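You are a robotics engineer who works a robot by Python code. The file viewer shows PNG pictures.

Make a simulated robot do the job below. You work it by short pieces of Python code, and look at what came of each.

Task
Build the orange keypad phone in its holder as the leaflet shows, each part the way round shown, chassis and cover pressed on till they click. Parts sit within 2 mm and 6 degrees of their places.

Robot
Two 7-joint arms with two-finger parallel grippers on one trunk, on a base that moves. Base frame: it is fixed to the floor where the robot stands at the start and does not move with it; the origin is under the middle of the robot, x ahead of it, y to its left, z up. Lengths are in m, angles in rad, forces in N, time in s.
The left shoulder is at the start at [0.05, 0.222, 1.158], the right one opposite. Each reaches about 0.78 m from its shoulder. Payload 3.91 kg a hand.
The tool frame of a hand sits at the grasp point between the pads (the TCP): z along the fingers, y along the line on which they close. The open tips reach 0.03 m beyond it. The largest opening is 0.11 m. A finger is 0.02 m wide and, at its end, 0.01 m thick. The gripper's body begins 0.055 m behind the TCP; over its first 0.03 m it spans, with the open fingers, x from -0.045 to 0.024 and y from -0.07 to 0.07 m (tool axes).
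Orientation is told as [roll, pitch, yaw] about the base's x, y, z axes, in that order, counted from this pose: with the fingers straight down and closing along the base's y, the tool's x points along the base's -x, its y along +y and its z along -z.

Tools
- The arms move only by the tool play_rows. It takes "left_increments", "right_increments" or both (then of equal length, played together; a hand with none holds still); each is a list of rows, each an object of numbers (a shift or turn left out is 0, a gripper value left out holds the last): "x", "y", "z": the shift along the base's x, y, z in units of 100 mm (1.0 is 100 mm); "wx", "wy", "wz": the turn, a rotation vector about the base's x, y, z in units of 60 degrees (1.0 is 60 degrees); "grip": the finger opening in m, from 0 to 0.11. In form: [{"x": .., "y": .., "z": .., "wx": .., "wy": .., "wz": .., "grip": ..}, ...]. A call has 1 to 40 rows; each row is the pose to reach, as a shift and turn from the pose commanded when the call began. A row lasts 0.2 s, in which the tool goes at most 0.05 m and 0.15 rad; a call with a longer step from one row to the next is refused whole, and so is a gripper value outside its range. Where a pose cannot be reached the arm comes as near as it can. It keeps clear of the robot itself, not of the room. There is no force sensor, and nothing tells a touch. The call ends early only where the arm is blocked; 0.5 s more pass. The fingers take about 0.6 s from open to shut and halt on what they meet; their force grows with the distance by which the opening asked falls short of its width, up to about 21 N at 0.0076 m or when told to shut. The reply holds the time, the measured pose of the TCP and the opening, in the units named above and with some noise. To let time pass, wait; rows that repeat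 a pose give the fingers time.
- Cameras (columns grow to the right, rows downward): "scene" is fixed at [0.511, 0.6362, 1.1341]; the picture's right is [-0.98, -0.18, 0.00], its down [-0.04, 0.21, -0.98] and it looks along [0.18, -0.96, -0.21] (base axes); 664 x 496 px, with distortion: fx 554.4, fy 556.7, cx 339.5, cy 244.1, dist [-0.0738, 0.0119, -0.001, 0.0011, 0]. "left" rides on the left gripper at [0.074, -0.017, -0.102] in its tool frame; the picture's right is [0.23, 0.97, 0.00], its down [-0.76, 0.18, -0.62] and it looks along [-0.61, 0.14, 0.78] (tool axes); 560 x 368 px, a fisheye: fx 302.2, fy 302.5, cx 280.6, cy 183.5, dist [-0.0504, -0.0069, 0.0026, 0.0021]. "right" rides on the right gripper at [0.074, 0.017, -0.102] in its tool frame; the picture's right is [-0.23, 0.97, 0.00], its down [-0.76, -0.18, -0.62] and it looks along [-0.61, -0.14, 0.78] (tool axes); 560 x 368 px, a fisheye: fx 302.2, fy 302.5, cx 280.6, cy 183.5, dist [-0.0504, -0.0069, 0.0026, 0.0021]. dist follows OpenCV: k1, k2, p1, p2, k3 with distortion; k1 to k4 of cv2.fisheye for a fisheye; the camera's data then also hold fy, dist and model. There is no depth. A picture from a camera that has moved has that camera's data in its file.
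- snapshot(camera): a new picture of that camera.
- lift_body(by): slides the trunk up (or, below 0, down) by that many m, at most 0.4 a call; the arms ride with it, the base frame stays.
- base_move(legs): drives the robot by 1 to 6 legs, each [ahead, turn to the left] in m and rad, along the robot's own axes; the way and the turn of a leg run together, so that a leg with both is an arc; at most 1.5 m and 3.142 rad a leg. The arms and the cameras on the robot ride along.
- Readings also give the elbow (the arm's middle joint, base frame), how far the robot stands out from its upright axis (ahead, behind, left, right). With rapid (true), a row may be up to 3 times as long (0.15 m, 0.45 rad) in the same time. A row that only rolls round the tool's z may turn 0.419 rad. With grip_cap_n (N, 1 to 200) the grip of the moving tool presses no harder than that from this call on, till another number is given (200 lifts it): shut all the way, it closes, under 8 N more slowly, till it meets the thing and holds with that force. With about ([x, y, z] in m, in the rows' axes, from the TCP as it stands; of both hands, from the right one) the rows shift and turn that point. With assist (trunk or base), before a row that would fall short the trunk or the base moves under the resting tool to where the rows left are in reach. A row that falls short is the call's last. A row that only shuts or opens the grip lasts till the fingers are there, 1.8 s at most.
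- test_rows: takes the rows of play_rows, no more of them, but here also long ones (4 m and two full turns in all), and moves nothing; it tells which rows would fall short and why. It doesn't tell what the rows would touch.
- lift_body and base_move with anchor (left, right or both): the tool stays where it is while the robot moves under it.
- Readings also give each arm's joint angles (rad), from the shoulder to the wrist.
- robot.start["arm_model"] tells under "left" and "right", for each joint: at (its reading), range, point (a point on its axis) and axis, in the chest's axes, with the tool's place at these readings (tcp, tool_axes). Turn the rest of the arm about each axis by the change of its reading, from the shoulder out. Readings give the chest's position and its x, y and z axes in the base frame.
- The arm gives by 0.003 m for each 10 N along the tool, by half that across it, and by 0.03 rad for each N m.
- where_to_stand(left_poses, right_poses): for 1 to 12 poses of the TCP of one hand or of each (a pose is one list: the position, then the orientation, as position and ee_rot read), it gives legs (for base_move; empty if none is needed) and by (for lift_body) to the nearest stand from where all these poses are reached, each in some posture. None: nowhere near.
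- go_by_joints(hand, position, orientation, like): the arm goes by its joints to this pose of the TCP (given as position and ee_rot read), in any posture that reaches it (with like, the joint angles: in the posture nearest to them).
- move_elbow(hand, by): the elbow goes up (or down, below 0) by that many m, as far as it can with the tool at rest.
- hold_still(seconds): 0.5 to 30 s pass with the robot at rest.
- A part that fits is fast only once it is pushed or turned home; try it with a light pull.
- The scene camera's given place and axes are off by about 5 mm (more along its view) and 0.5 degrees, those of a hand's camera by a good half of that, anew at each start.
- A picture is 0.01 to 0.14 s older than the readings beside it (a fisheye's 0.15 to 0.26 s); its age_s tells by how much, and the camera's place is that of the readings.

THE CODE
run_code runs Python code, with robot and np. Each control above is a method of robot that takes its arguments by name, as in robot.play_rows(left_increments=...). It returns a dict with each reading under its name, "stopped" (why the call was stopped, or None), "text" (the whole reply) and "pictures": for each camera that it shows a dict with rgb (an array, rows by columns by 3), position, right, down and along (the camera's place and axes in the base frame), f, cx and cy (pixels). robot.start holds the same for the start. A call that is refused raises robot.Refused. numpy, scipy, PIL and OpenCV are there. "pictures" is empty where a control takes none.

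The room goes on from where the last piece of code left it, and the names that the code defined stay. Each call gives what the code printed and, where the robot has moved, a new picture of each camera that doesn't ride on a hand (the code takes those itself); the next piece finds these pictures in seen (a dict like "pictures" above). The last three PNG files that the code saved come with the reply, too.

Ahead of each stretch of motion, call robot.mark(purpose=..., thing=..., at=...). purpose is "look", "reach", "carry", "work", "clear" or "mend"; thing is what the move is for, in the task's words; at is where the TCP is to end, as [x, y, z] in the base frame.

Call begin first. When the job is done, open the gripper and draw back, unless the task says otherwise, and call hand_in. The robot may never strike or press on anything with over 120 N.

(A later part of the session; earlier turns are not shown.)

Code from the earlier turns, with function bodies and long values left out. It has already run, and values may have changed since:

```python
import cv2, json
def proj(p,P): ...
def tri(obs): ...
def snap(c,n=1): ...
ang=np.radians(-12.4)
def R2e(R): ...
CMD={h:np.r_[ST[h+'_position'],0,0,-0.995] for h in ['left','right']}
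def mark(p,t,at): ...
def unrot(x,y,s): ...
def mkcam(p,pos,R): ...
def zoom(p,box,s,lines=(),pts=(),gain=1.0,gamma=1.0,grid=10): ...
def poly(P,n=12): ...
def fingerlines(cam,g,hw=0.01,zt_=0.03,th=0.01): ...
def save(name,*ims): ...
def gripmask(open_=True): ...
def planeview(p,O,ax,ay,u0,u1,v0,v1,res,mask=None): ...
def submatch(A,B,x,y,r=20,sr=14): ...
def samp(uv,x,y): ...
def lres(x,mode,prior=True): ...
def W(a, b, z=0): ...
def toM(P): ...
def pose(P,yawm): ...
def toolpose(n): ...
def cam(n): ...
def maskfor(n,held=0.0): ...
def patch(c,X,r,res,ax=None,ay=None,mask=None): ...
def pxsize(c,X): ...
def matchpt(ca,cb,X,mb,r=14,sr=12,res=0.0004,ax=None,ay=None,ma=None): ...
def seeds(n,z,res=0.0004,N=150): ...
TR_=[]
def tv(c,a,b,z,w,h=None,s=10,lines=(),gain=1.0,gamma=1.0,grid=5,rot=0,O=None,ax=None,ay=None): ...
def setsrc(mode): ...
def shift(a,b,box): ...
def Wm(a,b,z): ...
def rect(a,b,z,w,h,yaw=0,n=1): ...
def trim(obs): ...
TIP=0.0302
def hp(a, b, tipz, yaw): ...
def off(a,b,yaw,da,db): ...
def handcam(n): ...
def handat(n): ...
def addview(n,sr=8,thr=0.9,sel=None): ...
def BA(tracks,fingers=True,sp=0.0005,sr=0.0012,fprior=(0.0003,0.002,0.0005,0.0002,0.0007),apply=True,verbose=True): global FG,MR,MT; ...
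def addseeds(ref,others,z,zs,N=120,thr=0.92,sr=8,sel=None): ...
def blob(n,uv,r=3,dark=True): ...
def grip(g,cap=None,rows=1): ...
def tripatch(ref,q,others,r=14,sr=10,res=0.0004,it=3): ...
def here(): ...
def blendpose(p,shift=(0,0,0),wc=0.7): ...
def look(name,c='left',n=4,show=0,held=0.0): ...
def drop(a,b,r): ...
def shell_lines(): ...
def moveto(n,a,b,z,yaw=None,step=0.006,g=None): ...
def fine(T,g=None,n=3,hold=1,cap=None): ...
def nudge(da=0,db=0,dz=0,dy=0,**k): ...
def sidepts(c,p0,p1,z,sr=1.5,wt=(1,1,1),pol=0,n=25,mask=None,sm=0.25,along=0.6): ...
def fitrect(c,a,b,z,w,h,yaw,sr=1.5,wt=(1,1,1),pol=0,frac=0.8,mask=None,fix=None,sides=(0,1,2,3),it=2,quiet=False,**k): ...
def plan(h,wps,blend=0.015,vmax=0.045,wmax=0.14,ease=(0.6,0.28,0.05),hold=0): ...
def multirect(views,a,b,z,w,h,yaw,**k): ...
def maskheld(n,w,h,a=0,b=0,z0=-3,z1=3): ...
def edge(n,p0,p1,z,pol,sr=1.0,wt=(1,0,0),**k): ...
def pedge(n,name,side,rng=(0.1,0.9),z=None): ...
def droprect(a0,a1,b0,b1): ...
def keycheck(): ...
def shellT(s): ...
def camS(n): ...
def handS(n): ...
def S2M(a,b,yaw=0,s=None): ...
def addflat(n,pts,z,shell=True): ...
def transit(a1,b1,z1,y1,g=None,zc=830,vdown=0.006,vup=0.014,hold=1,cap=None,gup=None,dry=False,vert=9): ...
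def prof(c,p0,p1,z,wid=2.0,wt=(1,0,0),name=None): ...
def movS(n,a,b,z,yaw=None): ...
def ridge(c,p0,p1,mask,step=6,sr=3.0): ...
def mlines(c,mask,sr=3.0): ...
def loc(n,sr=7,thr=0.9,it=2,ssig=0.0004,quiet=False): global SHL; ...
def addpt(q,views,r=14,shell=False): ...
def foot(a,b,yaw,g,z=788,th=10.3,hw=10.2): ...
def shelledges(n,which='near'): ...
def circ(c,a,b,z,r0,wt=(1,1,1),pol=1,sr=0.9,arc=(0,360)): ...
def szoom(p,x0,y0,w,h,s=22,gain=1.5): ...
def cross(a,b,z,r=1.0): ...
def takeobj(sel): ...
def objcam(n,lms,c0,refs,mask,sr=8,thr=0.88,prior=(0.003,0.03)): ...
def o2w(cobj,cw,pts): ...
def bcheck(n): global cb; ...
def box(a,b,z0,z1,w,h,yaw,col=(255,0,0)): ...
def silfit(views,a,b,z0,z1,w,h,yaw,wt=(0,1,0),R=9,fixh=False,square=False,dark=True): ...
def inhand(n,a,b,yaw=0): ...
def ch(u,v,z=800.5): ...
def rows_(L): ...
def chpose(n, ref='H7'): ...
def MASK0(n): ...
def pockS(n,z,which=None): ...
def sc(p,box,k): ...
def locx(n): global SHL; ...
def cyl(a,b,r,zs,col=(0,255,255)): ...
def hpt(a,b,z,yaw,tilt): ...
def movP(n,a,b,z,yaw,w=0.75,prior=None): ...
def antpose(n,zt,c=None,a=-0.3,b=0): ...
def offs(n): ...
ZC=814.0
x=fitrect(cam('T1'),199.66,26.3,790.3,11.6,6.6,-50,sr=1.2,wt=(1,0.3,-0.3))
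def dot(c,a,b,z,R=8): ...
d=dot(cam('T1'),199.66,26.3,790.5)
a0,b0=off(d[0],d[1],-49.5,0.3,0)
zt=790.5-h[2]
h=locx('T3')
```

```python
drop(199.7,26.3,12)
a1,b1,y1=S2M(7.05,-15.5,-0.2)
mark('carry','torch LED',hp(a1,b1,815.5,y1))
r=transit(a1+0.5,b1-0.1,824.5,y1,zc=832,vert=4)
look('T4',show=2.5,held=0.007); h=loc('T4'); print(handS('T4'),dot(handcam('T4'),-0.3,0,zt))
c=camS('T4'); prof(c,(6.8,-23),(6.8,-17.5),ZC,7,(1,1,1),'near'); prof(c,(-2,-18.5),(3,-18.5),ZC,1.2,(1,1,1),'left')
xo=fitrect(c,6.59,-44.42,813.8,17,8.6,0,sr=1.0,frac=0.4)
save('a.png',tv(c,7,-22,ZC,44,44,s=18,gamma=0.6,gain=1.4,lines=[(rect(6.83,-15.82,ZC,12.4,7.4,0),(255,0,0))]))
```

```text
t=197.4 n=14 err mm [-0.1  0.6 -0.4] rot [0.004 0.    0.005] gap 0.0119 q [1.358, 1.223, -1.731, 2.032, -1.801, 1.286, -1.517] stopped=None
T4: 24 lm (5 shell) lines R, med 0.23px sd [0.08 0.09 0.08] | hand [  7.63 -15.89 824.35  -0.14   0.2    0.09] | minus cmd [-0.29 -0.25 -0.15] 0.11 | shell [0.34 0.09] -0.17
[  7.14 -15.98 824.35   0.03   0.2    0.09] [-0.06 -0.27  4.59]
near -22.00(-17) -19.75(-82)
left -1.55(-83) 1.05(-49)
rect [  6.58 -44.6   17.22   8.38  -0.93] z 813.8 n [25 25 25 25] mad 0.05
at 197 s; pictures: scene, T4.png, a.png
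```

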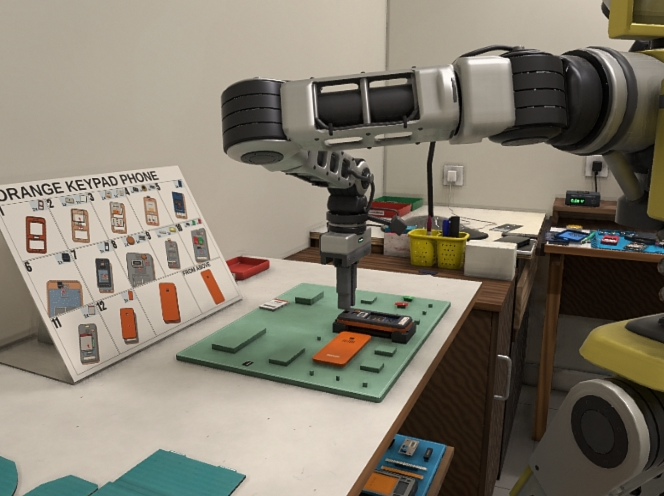

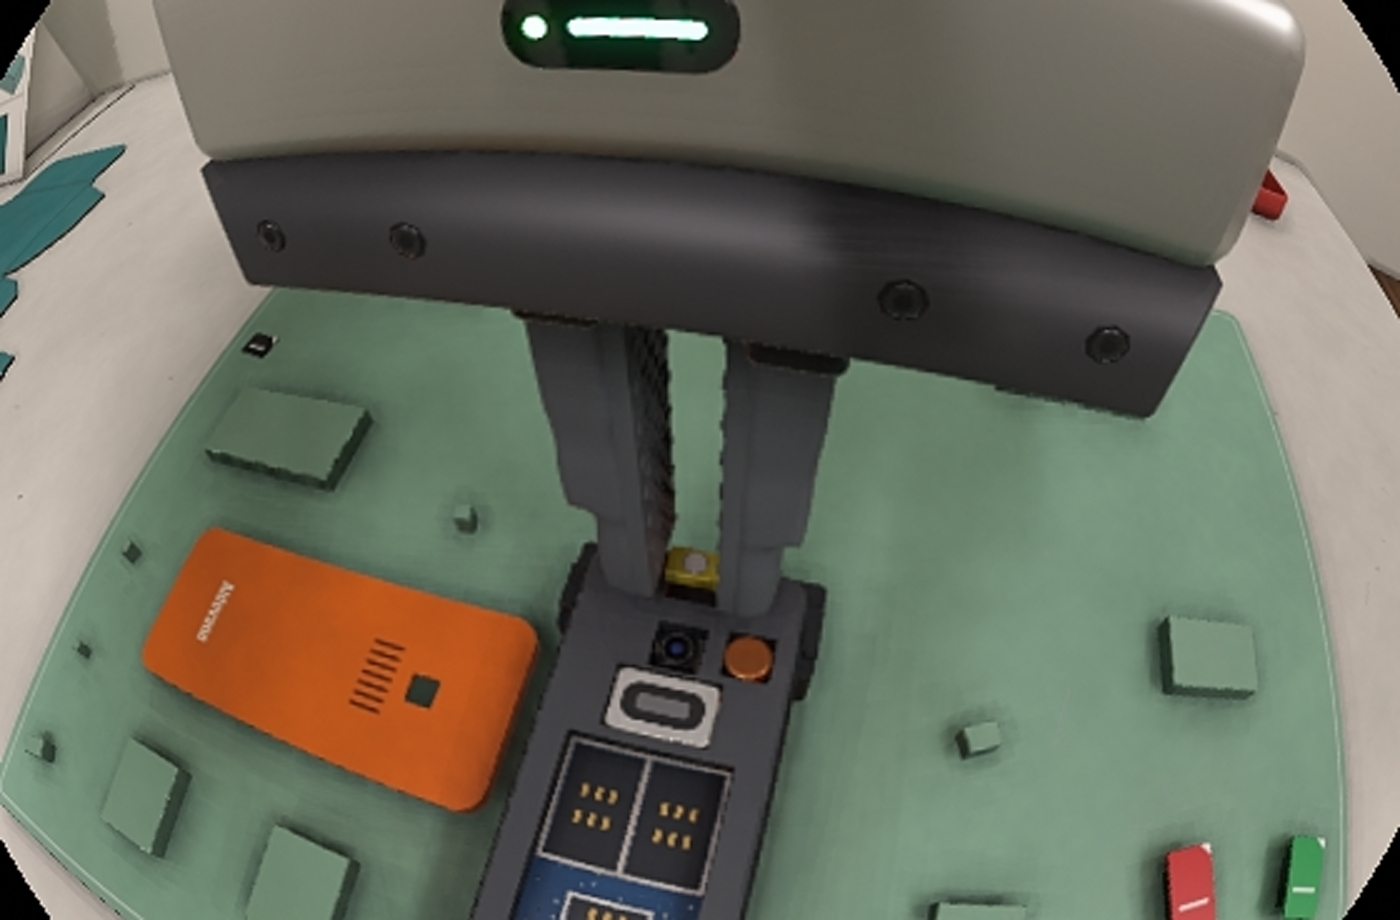

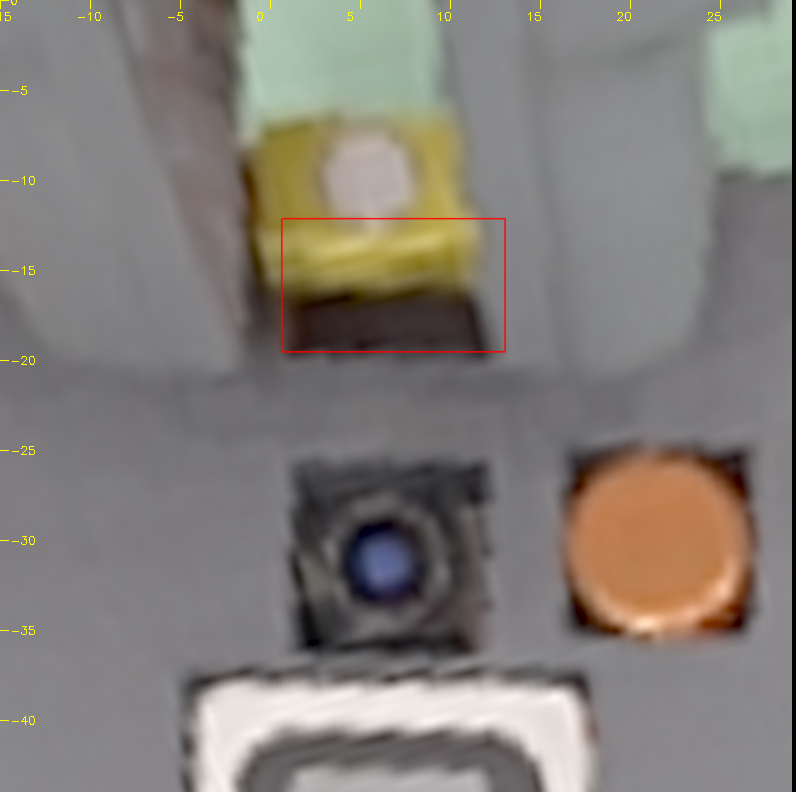

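```python
r=fine(movP('T4',6.88,-15.72,815.55,-0.2,w=0.6),n=5,hold=2)
look('T5',held=0.007); h=loc('T5'); print(handS('T5'),dot(handcam('T5'),-0.3,0,zt))
save('a.png',tv(camS('T5'),7,-18,ZC,30,30,s=26,gamma=0.6,gain=1.4,lines=[(rect(6.78,-16.0,ZC,12.4,7.4,0),(255,0,0))]))
```

```text
t=198.9 n=7 err mm [ 0.4 -0.3  0.5] rot [0.004 0.    0.007] gap 0.0119 q [1.34, 1.216, -1.74, 2.019, -1.817, 1.265, -1.517] stopped=None
T5: 25 lm (6 shell) lines R, med 0.23px sd [0.07 0.09 0.08] | hand [  7.11 -15.64 815.38  -0.19   0.24   0.08] | minus cmd [-0.69 -0.06 -0.6 ] 0.18 | shell [0.39 0.13] -0.30
[  6.46 -15.77 815.38   0.11   0.24   0.08] [-0.12 -0.38  4.66]
at 199 s; pictures: scene, a.png
```

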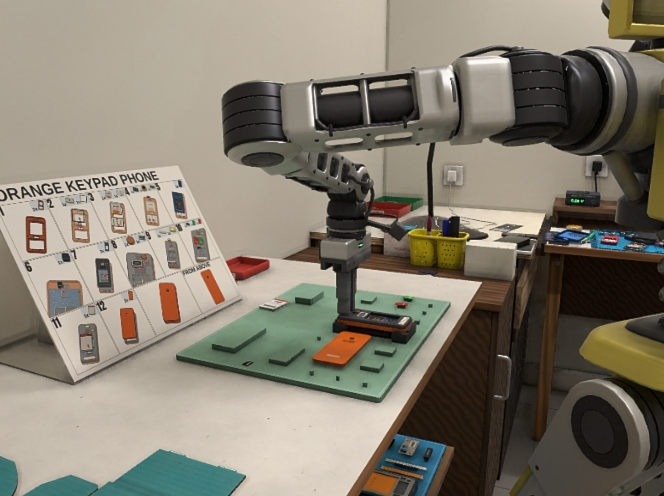

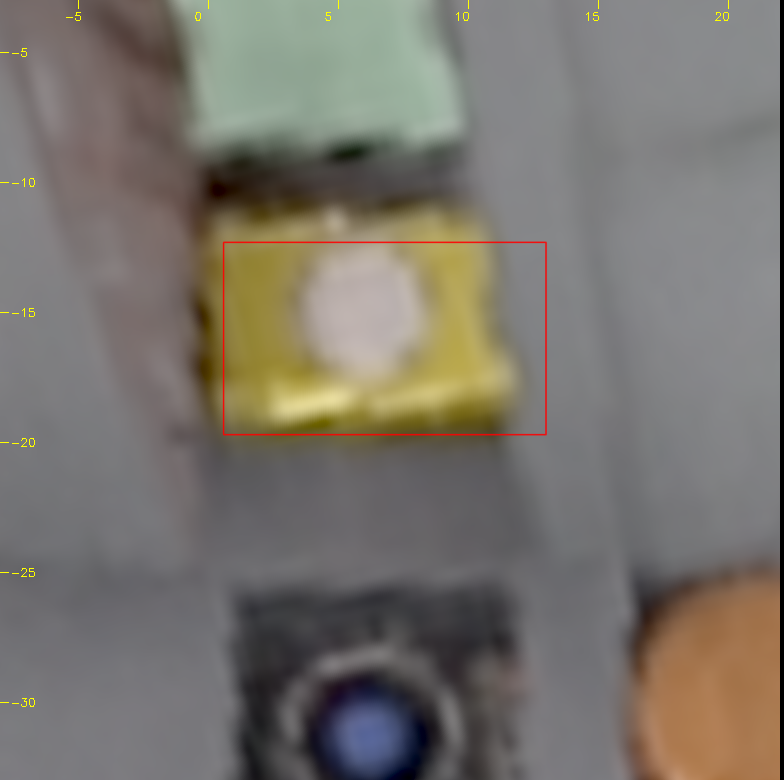

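```python
mark('clear','torch LED',CMD['left'])
r=grip(0.0158,rows=2)
look('T6'); h=loc('T6'); print(handS('T6'),dot(camS('T6'),6.5,-16,ZC))
save('a.png',tv(camS('T6'),7,-18,ZC,30,30,s=26,gamma=0.6,gain=1.4,lines=[(rect(6.78,-16.0,ZC,12.4,7.4,0),(255,0,0))]))
p=snap('scene',8); save('b.png',sc(p,(325,295,425,345),10))
```

```text
t=199.7 n=2 err mm [ 0.5 -0.2  0.6] rot [-0.001 -0.001  0.002] gap 0.0159 q [1.339, 1.22, -1.738, 2.023, -1.82, 1.262, -1.52] stopped=None
T6: 25 lm (6 shell) lines R, med 0.26px sd [0.07 0.09 0.08] | hand [  7.32 -15.51 815.47  -0.47  -0.02  -0.03] | minus cmd [-0.48  0.07 -0.51] -0.1 | shell [0.48 0.18] -0.42
[  6.47 -15.69 815.47  -0.05  -0.02  -0.03] [  6.33 -15.82   4.74]
at 200 s; pictures: scene, a.png, b.png
```

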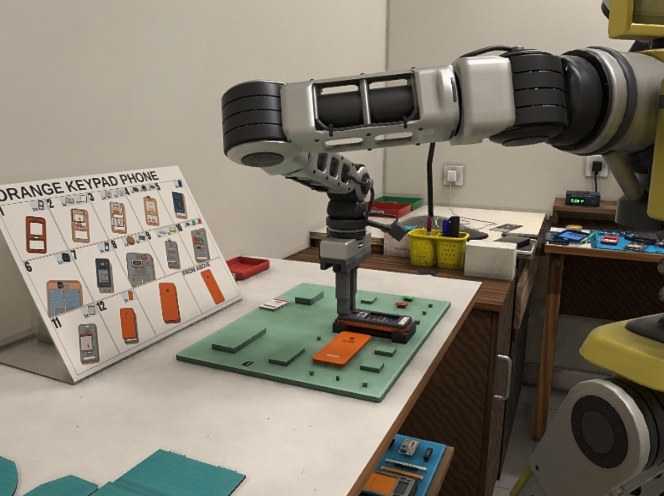

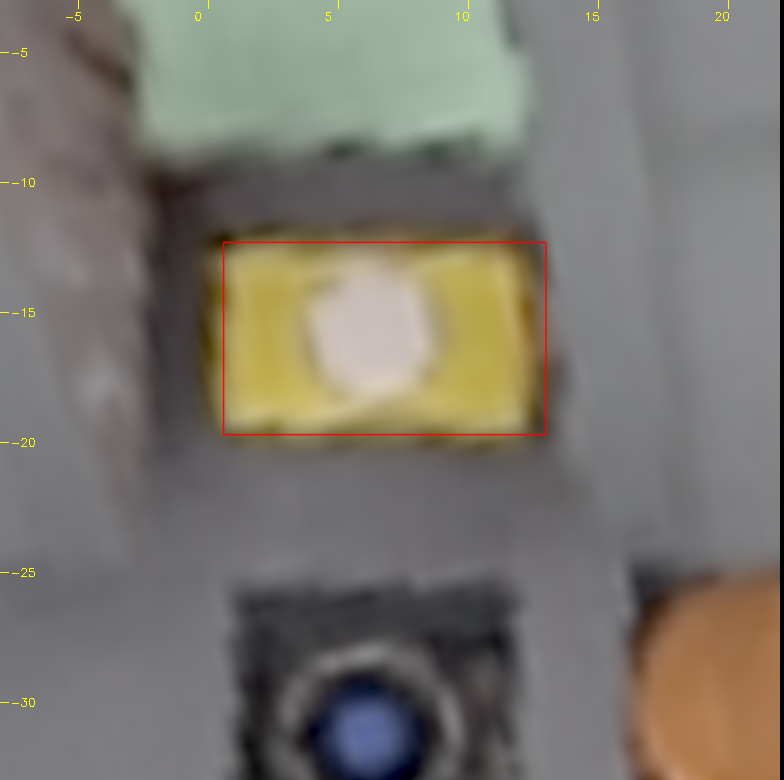

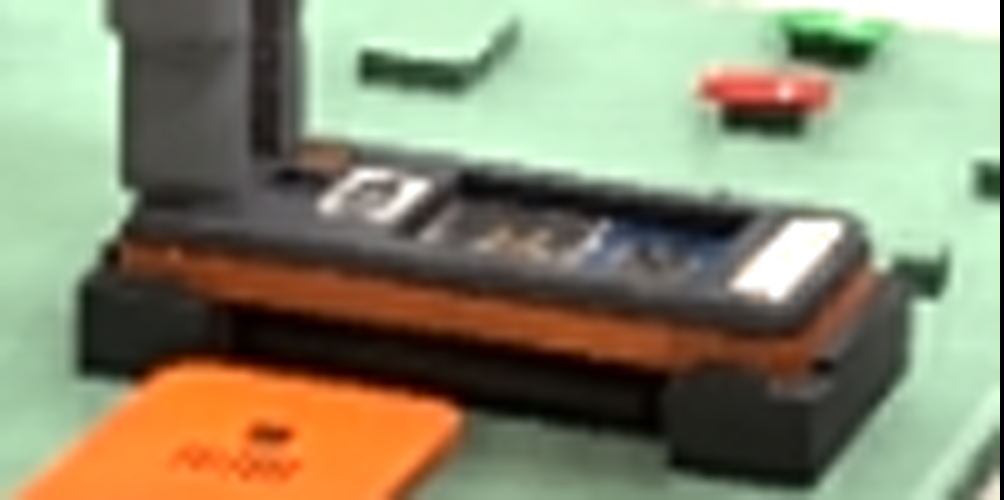

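```python
for t in TR_:
    if t.get('shell') and not t.get('gone'):
        p=toM(t['X'])*1000
        if p[1]>-22: t['gone']=True
ims=[tv(cam(n),168,-66,796,80,44,s=9,gamma=0.8) for n in ['P1','P4','V1','A1','K4','E6']]
save('a.png',np.vstack([np.hstack(ims[i:i+2]) for i in (0,2,4)]))
save('b.png',*[tv(camS(n),6.4,-80,808.4,46,62,s=14,gamma=0.6,gain=1.3) for n in ['T4','P11']])
```

```text
at 200 s; pictures: a.png, b.png
```

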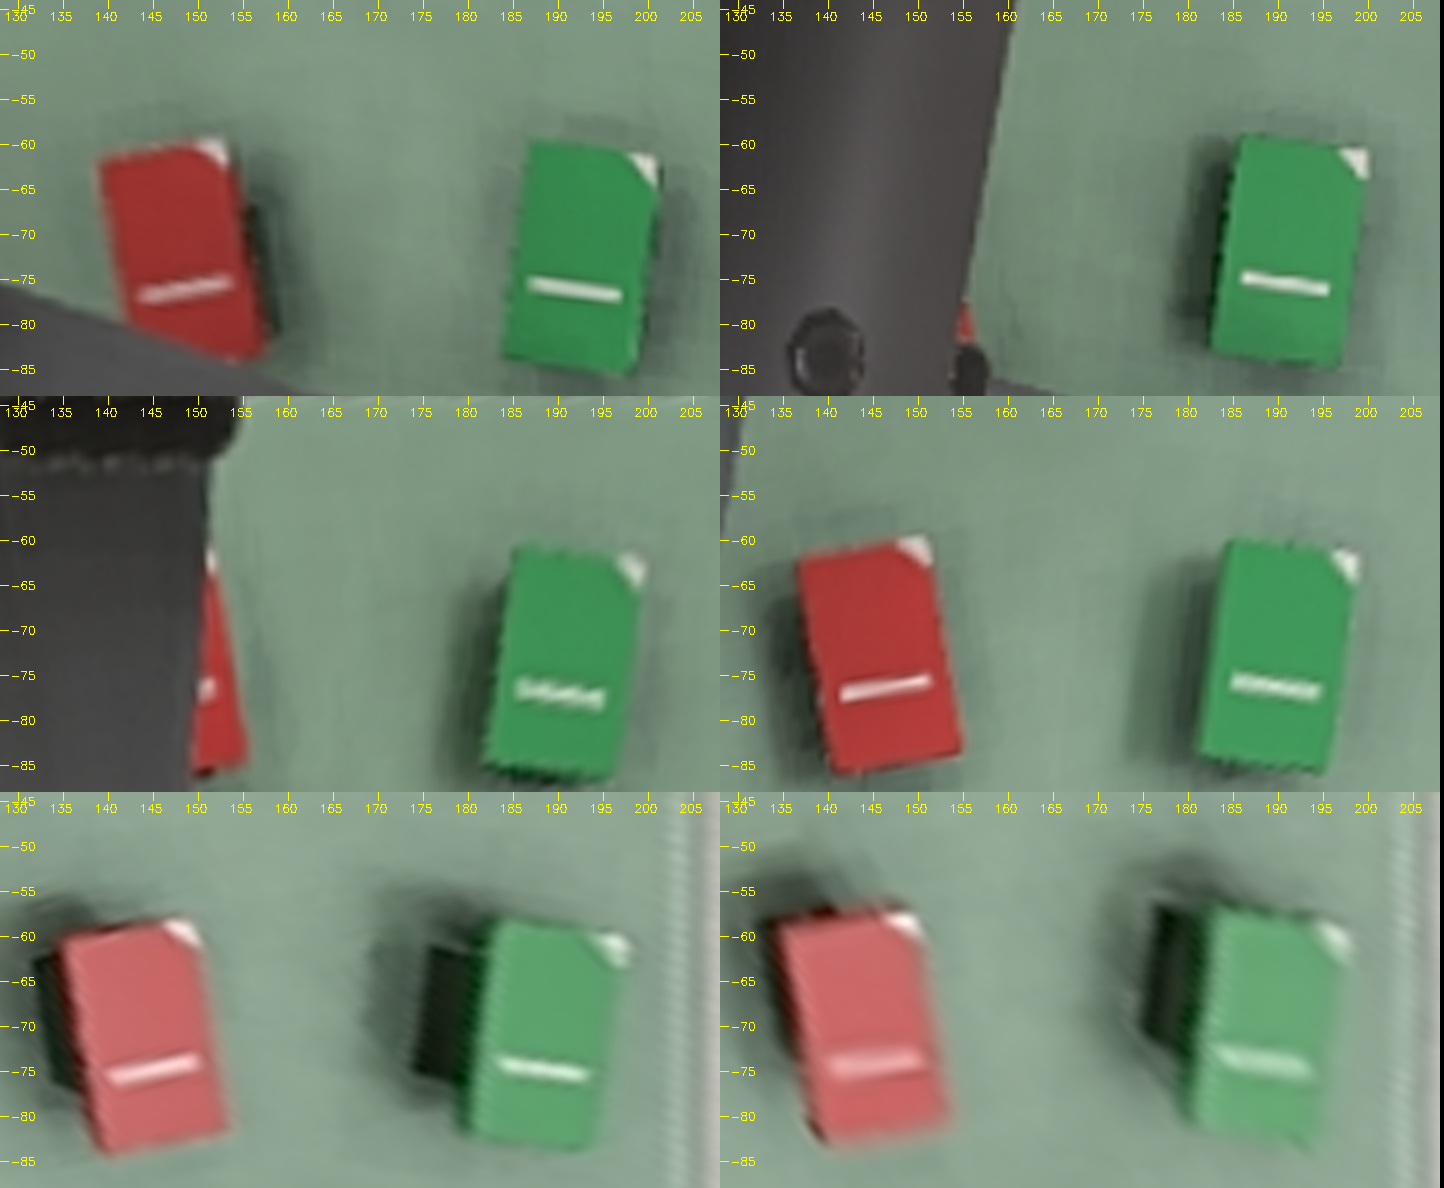

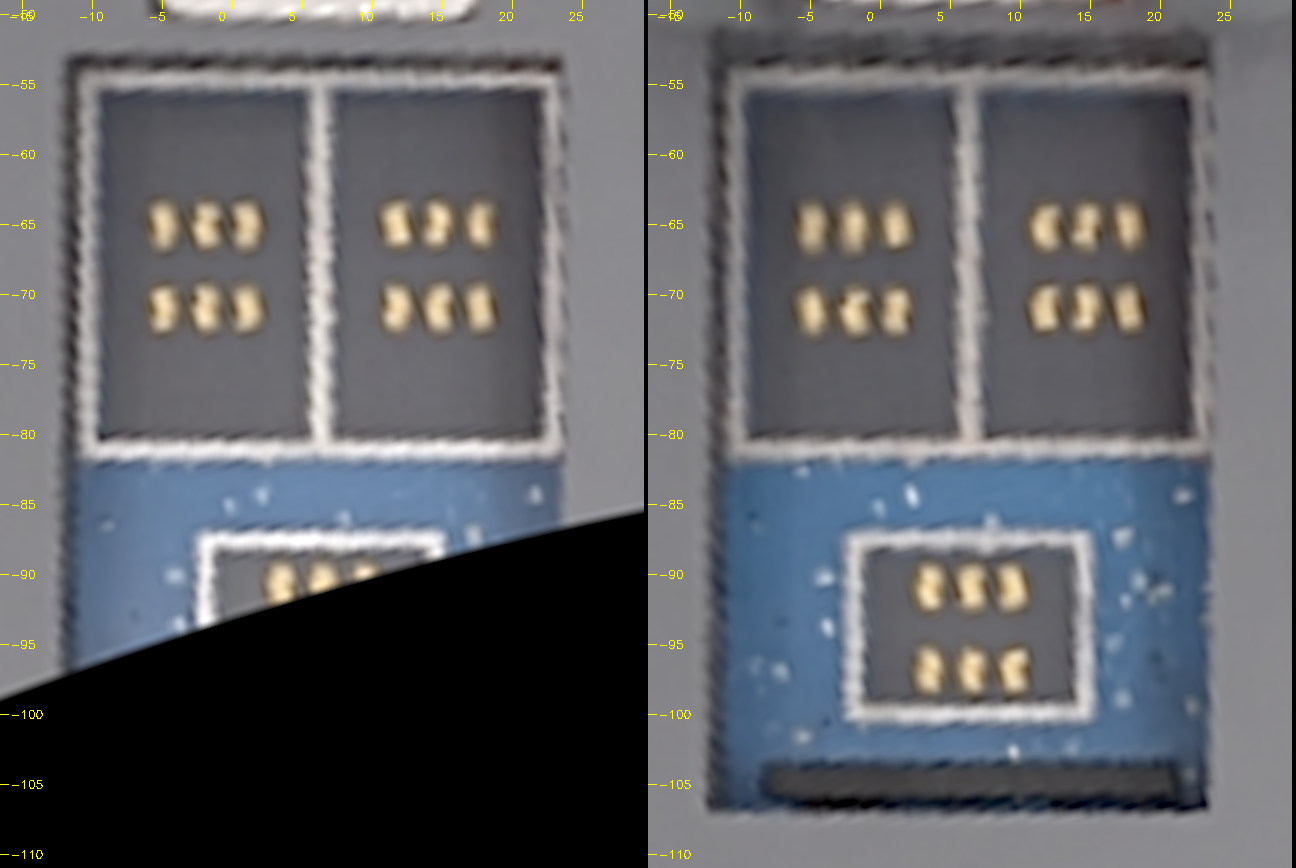

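```python
def linecen(c,a,b,z,yaw,R=9):
    im=tv(c,a,b,z,2*R,2*R,s=10,grid=0).astype(float); yy,xx=np.mgrid[:20*R,:20*R]
    u=(xx/10-R)*np.cos(np.radians(yaw))+(R-yy/10)*np.sin(np.radians(yaw)); v=-(xx/10-R)*np.sin(np.radians(yaw))+(R-yy/10)*np.cos(np.radians(yaw))
    m=(np.abs(u)<6.2)&(np.abs(v)<2.5); L=im@[0.3,0.59,0.11]; bg=np.percentile(L[m],30); w=np.clip(L-bg-0.3*(L[m].max()-bg),0,None)*m
    A=xx/10-R+a; B=b+R-yy/10; ca,cb=(w*A).sum()/w.sum(),(w*B).sum()/w.sum()
    C=np.cov(np.c_[(A-ca).ravel(),(B-cb).ravel()].T,aweights=w.ravel()); ev,E=np.linalg.eigh(C); d=E[:,1]*np.sign(E[0,1])
    return np.array([ca,cb,np.degrees(np.arctan2(d[1],d[0]))])
for nm,(a,b,yw),views in [('red',(147.5,-75.8,9),['P1','A1','K4','H10','A4','V4']),('green',(191,-75.7,-6),['P1','P4','V1','A1','K4','H10','A4'])]:
    obs=[]
    for n in views:
        c=cam(n); x=linecen(c,a,b,794.7,yw); x=linecen(c,x[0],x[1],794.7,yw); print(' ',n,x.round(2)); obs.append((c,proj(c,Wm(x[0],x[1],794.7))[0]))
    X,e=tri(obs); print(nm,(toM(X)*1000).round(2),np.round(e,1).tolist())
for n in ['T4','P11','H10','B6']:
    c=camS(n); print(n)
    prof(c,(-13,-74),(26,-74),808.4,8,(1,1,0),' a near'); prof(c,(-13,-60),(26,-60),808.4,6,(1,1,0),' a far'); prof(c,(-2,-83),(-2,-52),808.4,2,(1,1,0),' b')
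    prof(c,(-4,-93.7),(17,-93.7),808.4,1.5,(1,1,0),' mem a'); prof(c,(1,-102),(1,-85),808.4,1.5,(1,1,0),' mem b')
```

```text
P1 [147.59 -75.65   9.88]
  A1 [146.57 -75.64   9.99]
  K4 [146.52 -75.22  11.14]
  H10 [146.63 -75.54  10.02]
  A4 [146.81 -75.81   9.38]
  V4 [146.64 -75.47  10.54]
red [147.   -75.39 794.17] [[-0.1, 0.2], [-0.5, -0.1], [-0.1, -0.1], [0.0, -0.1], [0.2, 0.1], [-0.0, -0.0]]
  P1 [191.39 -75.73  -8.57]
  P4 [190.98 -75.2   -8.55]
  V1 [190.82 -75.97  -7.23]
  A1 [190.42 -75.54  -7.88]
  K4 [189.96 -75.22  -8.04]
  H10 [190.21 -75.46  -7.87]
  A4 [190.21 -75.76  -8.17]
green [190.96 -75.27 793.97] [[-0.4, 0.1], [0.4, 0.2], [0.1, 0.1], [-0.2, -0.2], [0.1, -0.2], [-0.0, -0.1], [-0.0, -0.0]]
T4
 a near -12.10(-105) -10.95(+236) -9.75(-176) -5.50(+89) -4.35(-74) -2.50(+99) -1.30(-72) 0.40(+85) 1.65(-71) 5.65(+300) 6.90(-241) 11.10(+90) 12.45(-78) 14.00(+88) 15.35(-89) 17.00(+75) 18.30(-92) 22.35(+219) 23.30(-124)
 a far -12.15(-90) -10.90(+181) -9.80(-138) 5.60(+210) 6.85(-219) 22.30(+143) 23.25(-79)
 b -81.70(+290) -80.55(-339) -72.25(+163) -69.55(-144) -66.40(+156) -65.10(-61) -63.70(-142) -55.20(+154) -54.05(-219) -52.85(+119)
 mem a -3.40(-176) -2.55(+179) -1.50(-162)
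 mem b -92.70(+173) -88.10(+337) -87.10(-395)
P11
 a near -12.40(-83) -10.85(+131) -9.75(-109) -5.45(+74) -4.30(-80) -2.50(+88) -1.20(-73) 0.40(+76) 1.75(-86) 5.60(+182) 6.95(-167) 11.05(+74) 12.40(-82) 14.15(+80) 15.20(-77) 17.00(+73) 18.30(-80) 22.30(+146) 23.30(-53)
 a far -12.15(-67) -10.95(+111) -9.75(-104) 5.55(+171) 6.85(-145) 22.35(+113) 23.25(-36)
 b -81.50(+182) -80.50(-232) -72.60(+136) -71.00(-75) -69.90(-130) -66.40(+77) -64.10(-119) -55.30(+87) -53.95(-132)
 mem a -3.45(-162) -2.45(+183) -1.40(-220) 13.95(+194) 15.05(-187)
 mem b -100.50(+199) -99.40(-215) -87.95(+251) -87.05(-250)
H10
 a near -12.05(-51) -10.80(+92) -9.70(-85) -5.55(+54) -4.10(-54) -2.45(+50) -1.20(-55) 0.55(+63) 1.90(-50) 5.70(+177) 7.15(-169) 11.25(+61) 12.65(-49) 14.15(+48) 15.45(-47) 17.20(+47) 18.35(-50) 22.40(+122) 23.40(-67)
 a far -10.85(+56) -9.50(-64) 5.65(+124) 7.05(-132) 22.35(+111) 23.45(-75) 24.40(+51)
 b -81.35(+137) -80.35(-180) -72.20(+79) -69.95(-82) -66.05(+60) -64.15(-79) -55.25(+53) -53.85(-70)
 mem a -3.40(-71) -2.30(+154) -1.25(-180) 14.05(+202) 15.20(-156)
 mem b -100.20(+167) -99.25(-240) -88.05(+161) -86.65(-143)
B6
 a near -11.00(+133) -9.90(-148) -5.55(+70) -4.20(-71) -2.45(+70) -1.30(-77) 0.45(+74) 1.75(-77) 5.65(+188) 7.00(-172) 11.10(+73) 12.40(-79) 14.15(+84) 15.30(-69) 17.00(+75) 18.35(-87) 22.35(+180) 23.45(-164)
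 a far -11.05(+133) -9.90(-132) 5.60(+190) 7.00(-181) 22.30(+156) 23.45(-130)
 b -81.45(+165) -80.50(-184) -72.65(+102) -71.05(-37) -69.85(-103) -66.60(+98) -64.00(-128) -54.85(+131) -53.70(-170)
 mem a -3.50(-119) -2.50(+154) -1.40(-185) 13.90(+181) 15.15(-196)
 mem b -100.50(+203) -99.35(-204) -88.00(+165) -86.85(-158) -85.80(+62)
at 200 s; pictures: none, as the robot has not moved
```

```python
RS=(146.35,-71.7,10.0)
a0,b0=off(*RS,0.3,0)
mark('reach','red SIM',hp(a0,b0,794.2,10))
r=transit(a0+0.5,b0-0.25,802.5,10,g=0.0195,zc=827)
look('R1'); h=locx('R1')
x=fitrect(cam('R1'),RS[0],RS[1],794.1,15,25,RS[2],sr=1.2,wt=(1,-1,0)); print(inhand('R1',x[0],x[1],x[4]))
l=linecen(cam('R1'),147,-75.4,794.1,10); print(l)
save('a.png',tv(cam('R1'),146,-72,794.1,46,46,s=18,gamma=0.8,lines=[(rect(RS[0],RS[1],794.1,15,25,RS[2]),(0,255,255))]))
```

```text
t=201.8 n=10 err mm [-0.6 -0.5 -1. ] rot [ 0.005 -0.001 -0.   ] gap 0.0186 q [1.347, 0.716, -1.74, 1.784, -1.81, 1.306, -1.075] stopped=None
R1: 24 lm (6 shell) lines RN, med 0.37px sd [0.08 0.1  0.13] | hand [147.01 -71.87 802.81   9.91   0.15   0.01] | minus cmd [-0.14  0.03  0.31] -0.09 | shell [0.48 0.18] -0.42
rect [146.33 -71.93  14.93  25.01  10.19] z 794.1 n [25 24 22 25] mad 0.06
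[-0.67  0.06  0.28]
[146.86855841 -75.44766716  10.34961852]
at 202 s; pictures: scene, a.png
```

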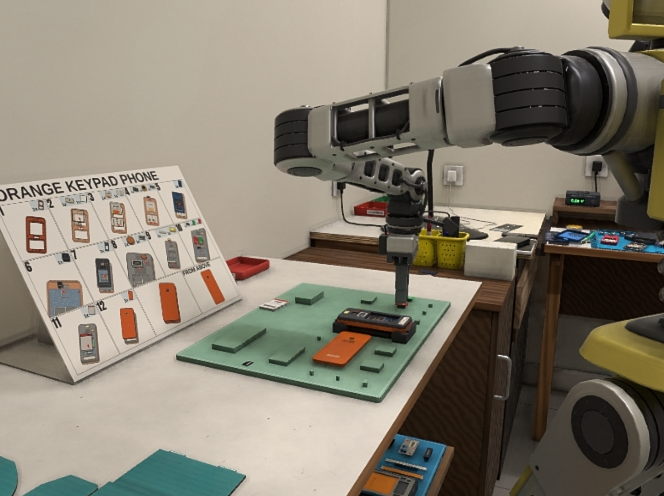

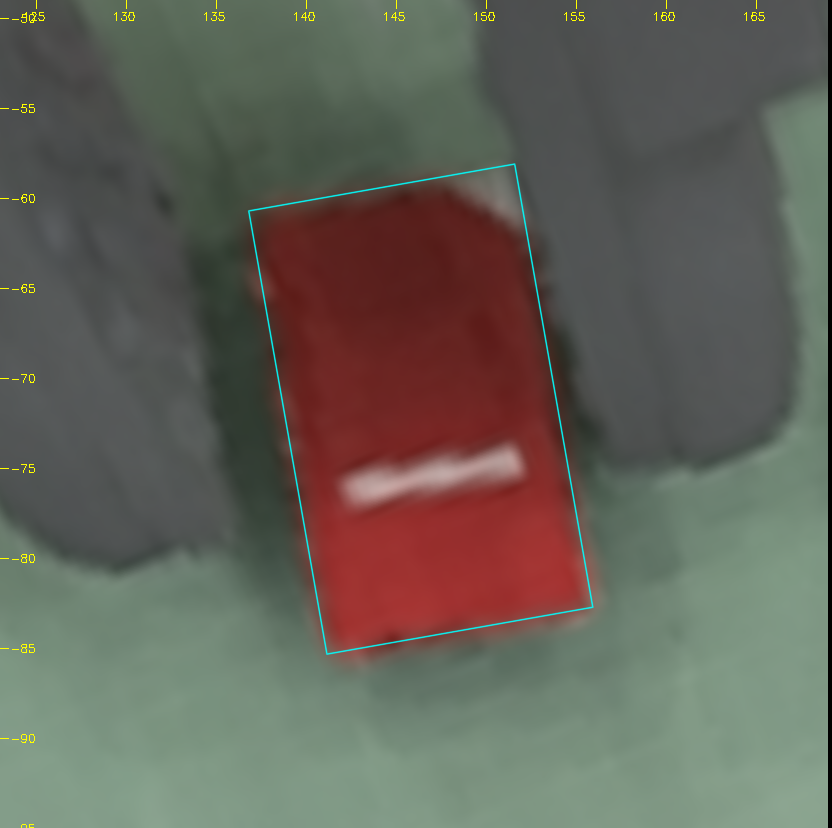

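```python
def movM(n,a,b,z,yaw,w=0.6,prior=(-0.45,0.2,-0.7,-0.1)):
    T=moveto(n,a,b,z,yaw); q=toM(T[:3])*1000; t=np.array([q[0],q[1],q[2]-TIP*1000,np.degrees(T[5]-ang)])
    h=handat(n); c=np.array(here()); o=h[:4]-c; o[3]=(o[3]+180)%360-180
    return hp(*(t+w*(o-np.array(prior))))
a0,b0=off(146.3,-71.8,10.2,0.3,0)
r=fine(movM('R1',a0,b0,793.9,10.2),n=4,hold=2)
look('R2'); h=locx('R2'); zt=794.1-h[2]; print(zt)
x=fitrect(handcam('R2'),-0.3,0,zt,15,25,0,sr=1.2,wt=(1,-1,0)); print(linecen(handcam('R2'),-0.3,-3.7,zt,0))
save('a.png',tv(handcam('R2'),0,0,zt,40,40,s=18,gamma=0.8,lines=[(rect(-0.3,0,zt,15,25,0),(0,255,255))]))
```

```text
t=203.1 n=6 err mm [ 0.9 -0.7 -0.8] rot [ 0.002 -0.002  0.005] gap 0.0186 q [1.332, 0.71, -1.747, 1.77, -1.824, 1.288, -1.068] stopped=None
R2: 25 lm (6 shell) lines RN, med 0.42px sd [0.07 0.09 0.12] | hand [146.3  -71.63 793.6   10.28   0.06  -0.03] | minus cmd [-0.62  0.25 -0.6 ] -0.02 | shell [0.48 0.18] -0.42
0.5
rect [-0.07 -0.26 14.83 25.03  0.13] z 0.5 n [25 25 22 25] mad 0.07
[-0.8207749  -3.80165252  0.01291524]
at 203 s; pictures: scene, a.png
```

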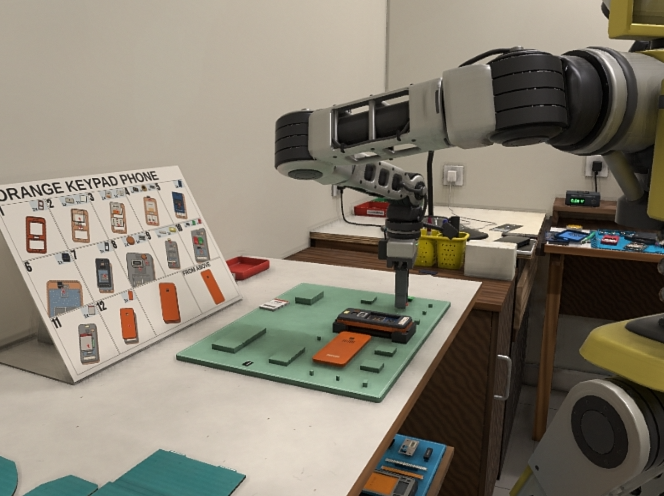

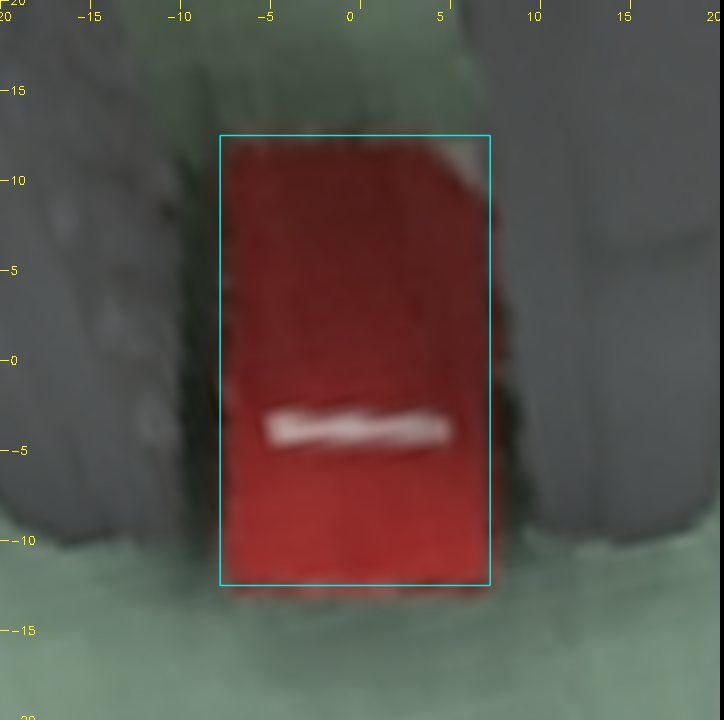

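```python
r=grip(0.0128,cap=2.2,rows=3)
look('R3',held=0.014); h=locx('R3')
def simpose(c,z,a=-0.3,b=0,col=(1,-1,0),sides=(0,1,2,3)):
    l=linecen(c,a,b-3.7,z,0)
    x=fitrect(c,a,b,z,15,25,0,sr=1.2,wt=col,sides=sides,frac=0.6); print('line',l.round(2)); return x
simpose(handcam('R3'),zt)
save('a.png',*[tv(handcam(n),0,0,zt,40,40,s=18,gamma=0.8,lines=[(rect(-0.3,0,zt,15,25,0),(0,255,255))]) for n in ['R2','R3']])
```

```text
t=204.5 n=3 err mm [ 0.8 -0.7 -0.8] rot [ 0.002 -0.002  0.005] gap 0.015 q [1.332, 0.71, -1.747, 1.77, -1.824, 1.288, -1.068] stopped=None
R3: 25 lm (6 shell) lines RN, med 0.47px sd [0.08 0.09 0.12] | hand [146.74 -71.58 793.4   10.44   0.04  -0.04] | minus cmd [-0.18  0.3  -0.8 ] 0.14 | shell [0.48 0.18] -0.42
rect [-0.78  0.37 13.81 25.21  2.53] z 0.5 n [25 17 25 25] mad 0.09
line [-0.28 -3.19  4.05]
at 205 s; pictures: scene, a.png
```

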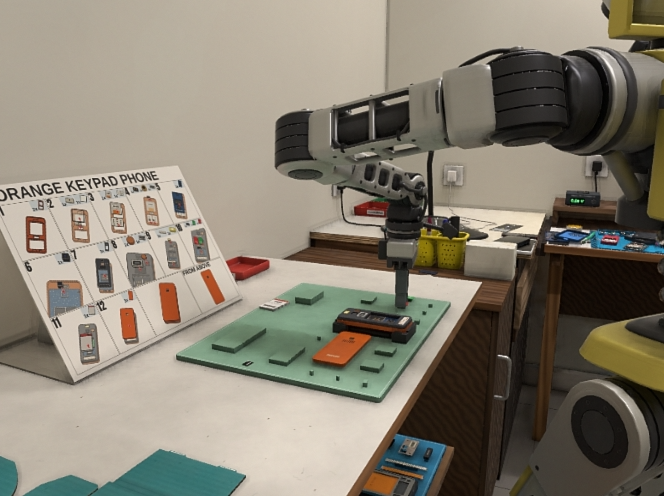

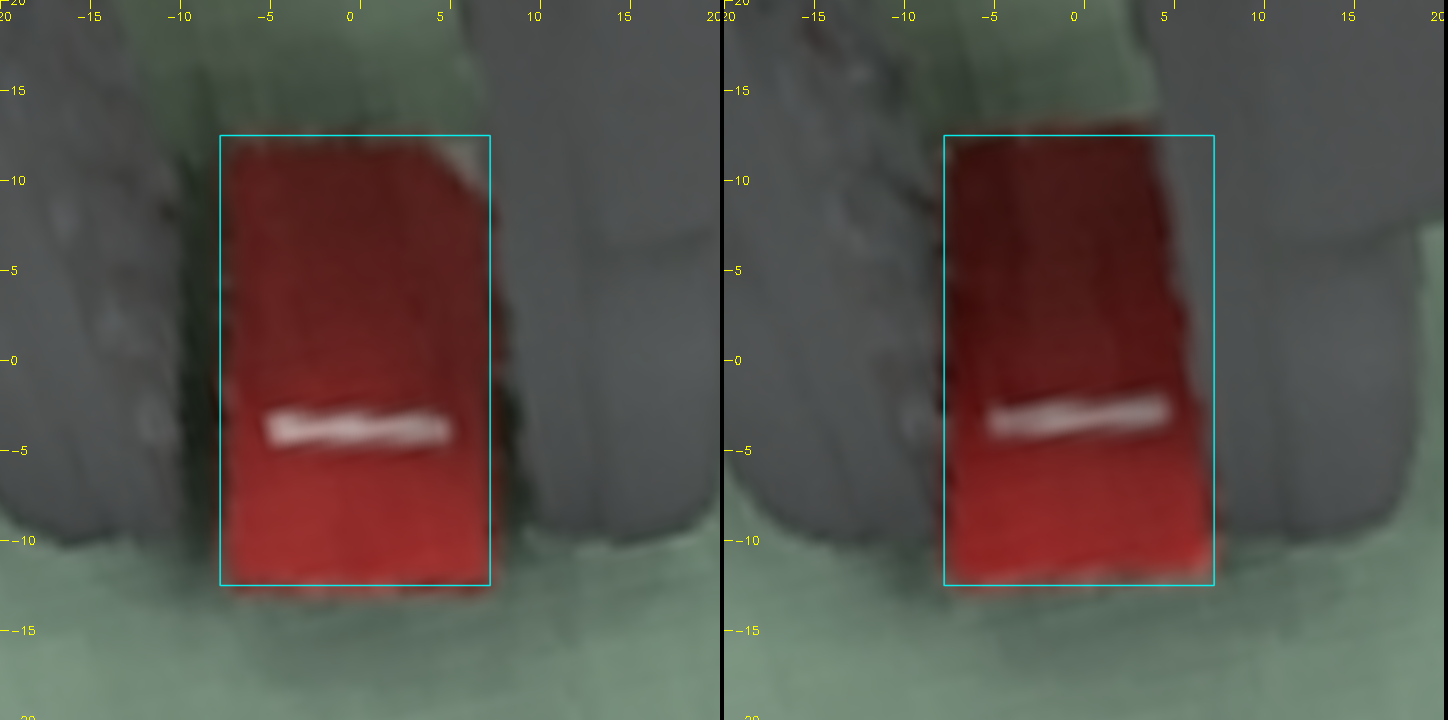

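```python
drop(146.3,-72,17)
a1,b1,y1=S2M(-1.87,-67.57,0.1)
mark('carry','red SIM',hp(a1,b1,815.5,y1))
r=transit(a1+0.5,b1-0.1,824,y1,zc=830,vert=3)
look('R4',show=2.5,held=0.015); h=loc('R4'); print(handS('R4'))
simpose(handcam('R4'),zt)
c=camS('R4'); prof(c,(-2,-85),(-2,-76),808.4,8,(1,1,0),' sim near'); print(fitrect(c,6.3,-93.7,808.4,17.5,13.6,0,sr=0.8,wt=(1,1,0),quiet=True).round(2))
save('a.png',tv(c,4,-78,808.4,50,60,s=14,gamma=0.6,gain=1.4,lines=[(rect(-2.02,-67.67,808.4,15.8,25.8,0),(0,255,255))]))
```

```text
t=206.8 n=11 err mm [ 0.1  0.9 -1.6] rot [-0.006 -0.002  0.003] gap 0.015 q [1.349, 1.246, -1.778, 2.224, -1.894, 1.285, -1.335] stopped=None
R4: 28 lm (4 shell) lines LRN, med 0.16px sd [0.07 0.07 0.04] | hand [ -1.6  -68.15 823.25  -0.24  -0.15  -0.09] | minus cmd [-0.7  -0.73 -0.75] 0.08 | shell [0.41 0.26] 0.06
[ -2.01 -68.4  823.25  -0.3   -0.15  -0.09]
rect [-0.68  0.29 14.01 25.33  2.15] z 0.5 n [25 17 25 25] mad 0.09
line [-0.17 -3.17  3.85]
 sim near -81.65(+120) -80.35(-140)
[  6.31 -93.65  17.59  13.62   0.08]
at 207 s; pictures: scene, R4.png, a.png
```

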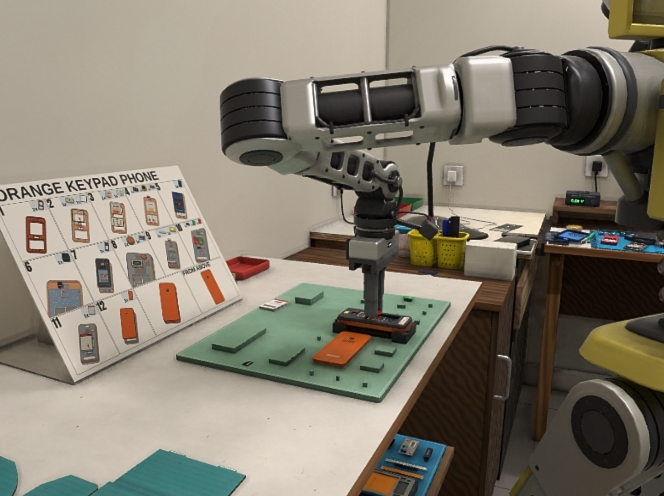

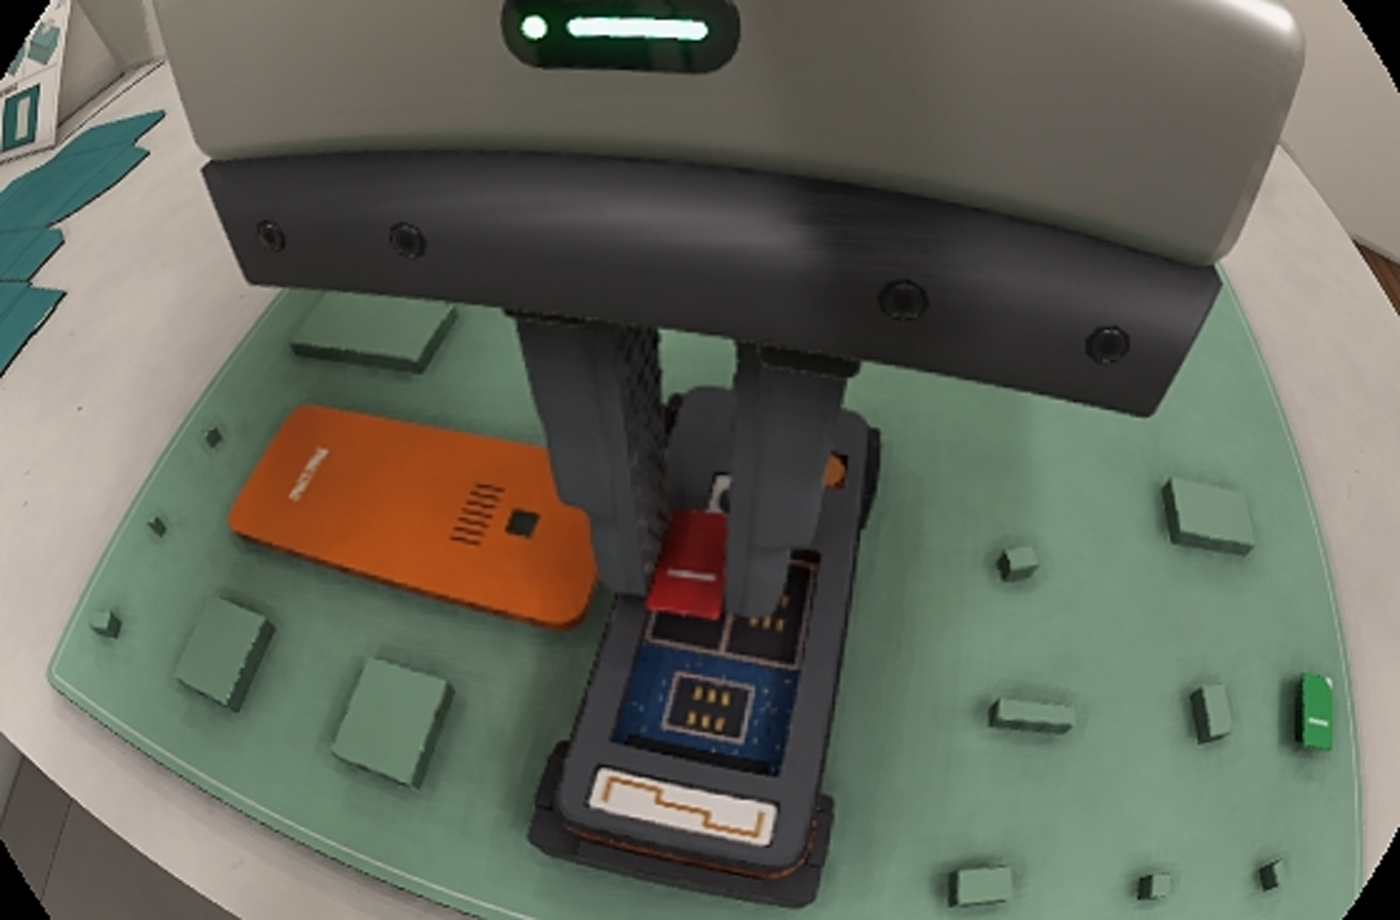

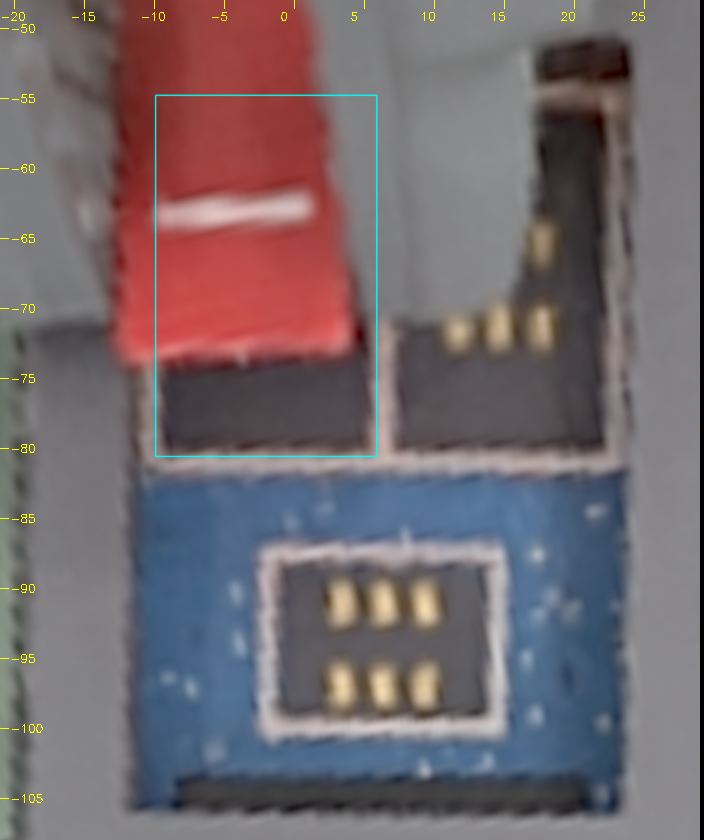

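```python
r=fine(movP('R4',-1.9,-67.6,815.6,0.1,w=0.55),n=5,hold=2)
look('R5',held=0.015); h=loc('R5'); print(handS('R5'))
simpose(handcam('R5'),zt)
c=camS('R5'); prof(c,(-2,-85),(-2,-79),808.4,8,(1,1,0),' sim near'); print(fitrect(c,6.3,-93.7,808.4,17.5,13.6,0,sr=0.8,wt=(1,1,0),quiet=True).round(2))
```

```text
t=208.3 n=7 err mm [-0.8 -1.4  0.7] rot [-0.006 -0.004 -0.006] gap 0.015 q [1.332, 1.237, -1.785, 2.208, -1.911, 1.267, -1.333] stopped=None
R5: 27 lm (4 shell) lines LRN, med 0.17px sd [0.07 0.08 0.04] | hand [ -1.02 -67.15 815.44  -0.18  -0.17  -0.15] | minus cmd [-0.13 -0.08 -0.84] -0.35 | shell [0.29 0.29] 0.22
[ -1.31 -67.41 815.44  -0.4   -0.17  -0.15]
rect [-0.76  0.33 14.01 25.28  2.71] z 0.5 n [25 17 25 25] mad 0.08
line [-0.19 -3.17  3.82]
 sim near -81.55(+102) -80.35(-135)
[  6.32 -93.67  17.58  13.59  -0.2 ]
at 208 s; pictures: scene
```

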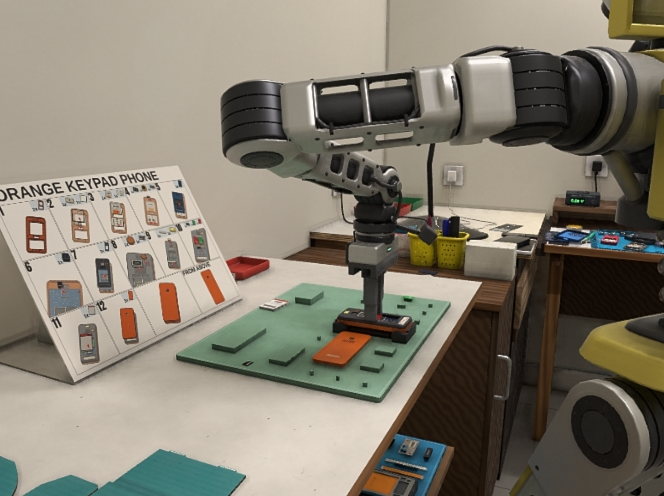

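```python
r=nudge(-0.45,-0.1,0,0.3,n=2,hold=1)
look('R6',held=0.015); h=loc('R6'); print(handS('R6'))
c=camS('R6'); print(fitrect(c,6.3,-93.7,808.4,17.5,13.6,0,sr=0.8,wt=(1,1,0),quiet=True).round(2)); prof(c,(2,-79),(12,-79),808.4,2,(1,1,0),' divider');prof(c,(18,-79),(26,-79),808.4,2,(1,1,0),' right')
```

```text
t=209.0 n=3 err mm [-0.7 -1.8  0.7] rot [-0.004 -0.001 -0.001] gap 0.015 q [1.332, 1.237, -1.785, 2.208, -1.911, 1.267, -1.326] stopped=None
R6: 28 lm (4 shell) lines LRN, med 0.13px sd [0.06 0.07 0.04] | hand [ -0.95 -67.03 815.44   0.32  -0.18  -0.07] | minus cmd [ 0.39  0.14 -0.84] -0.15 | shell [0.31 0.3 ] 0.23
[ -1.26 -67.3  815.44   0.09  -0.18  -0.07]
[  6.32 -93.66  17.6   13.59  -0.08]
 divider 5.60(+154) 7.10(-164)
 right 22.35(+129) 23.30(-29) 24.10(+41)
at 209 s; pictures: scene
```

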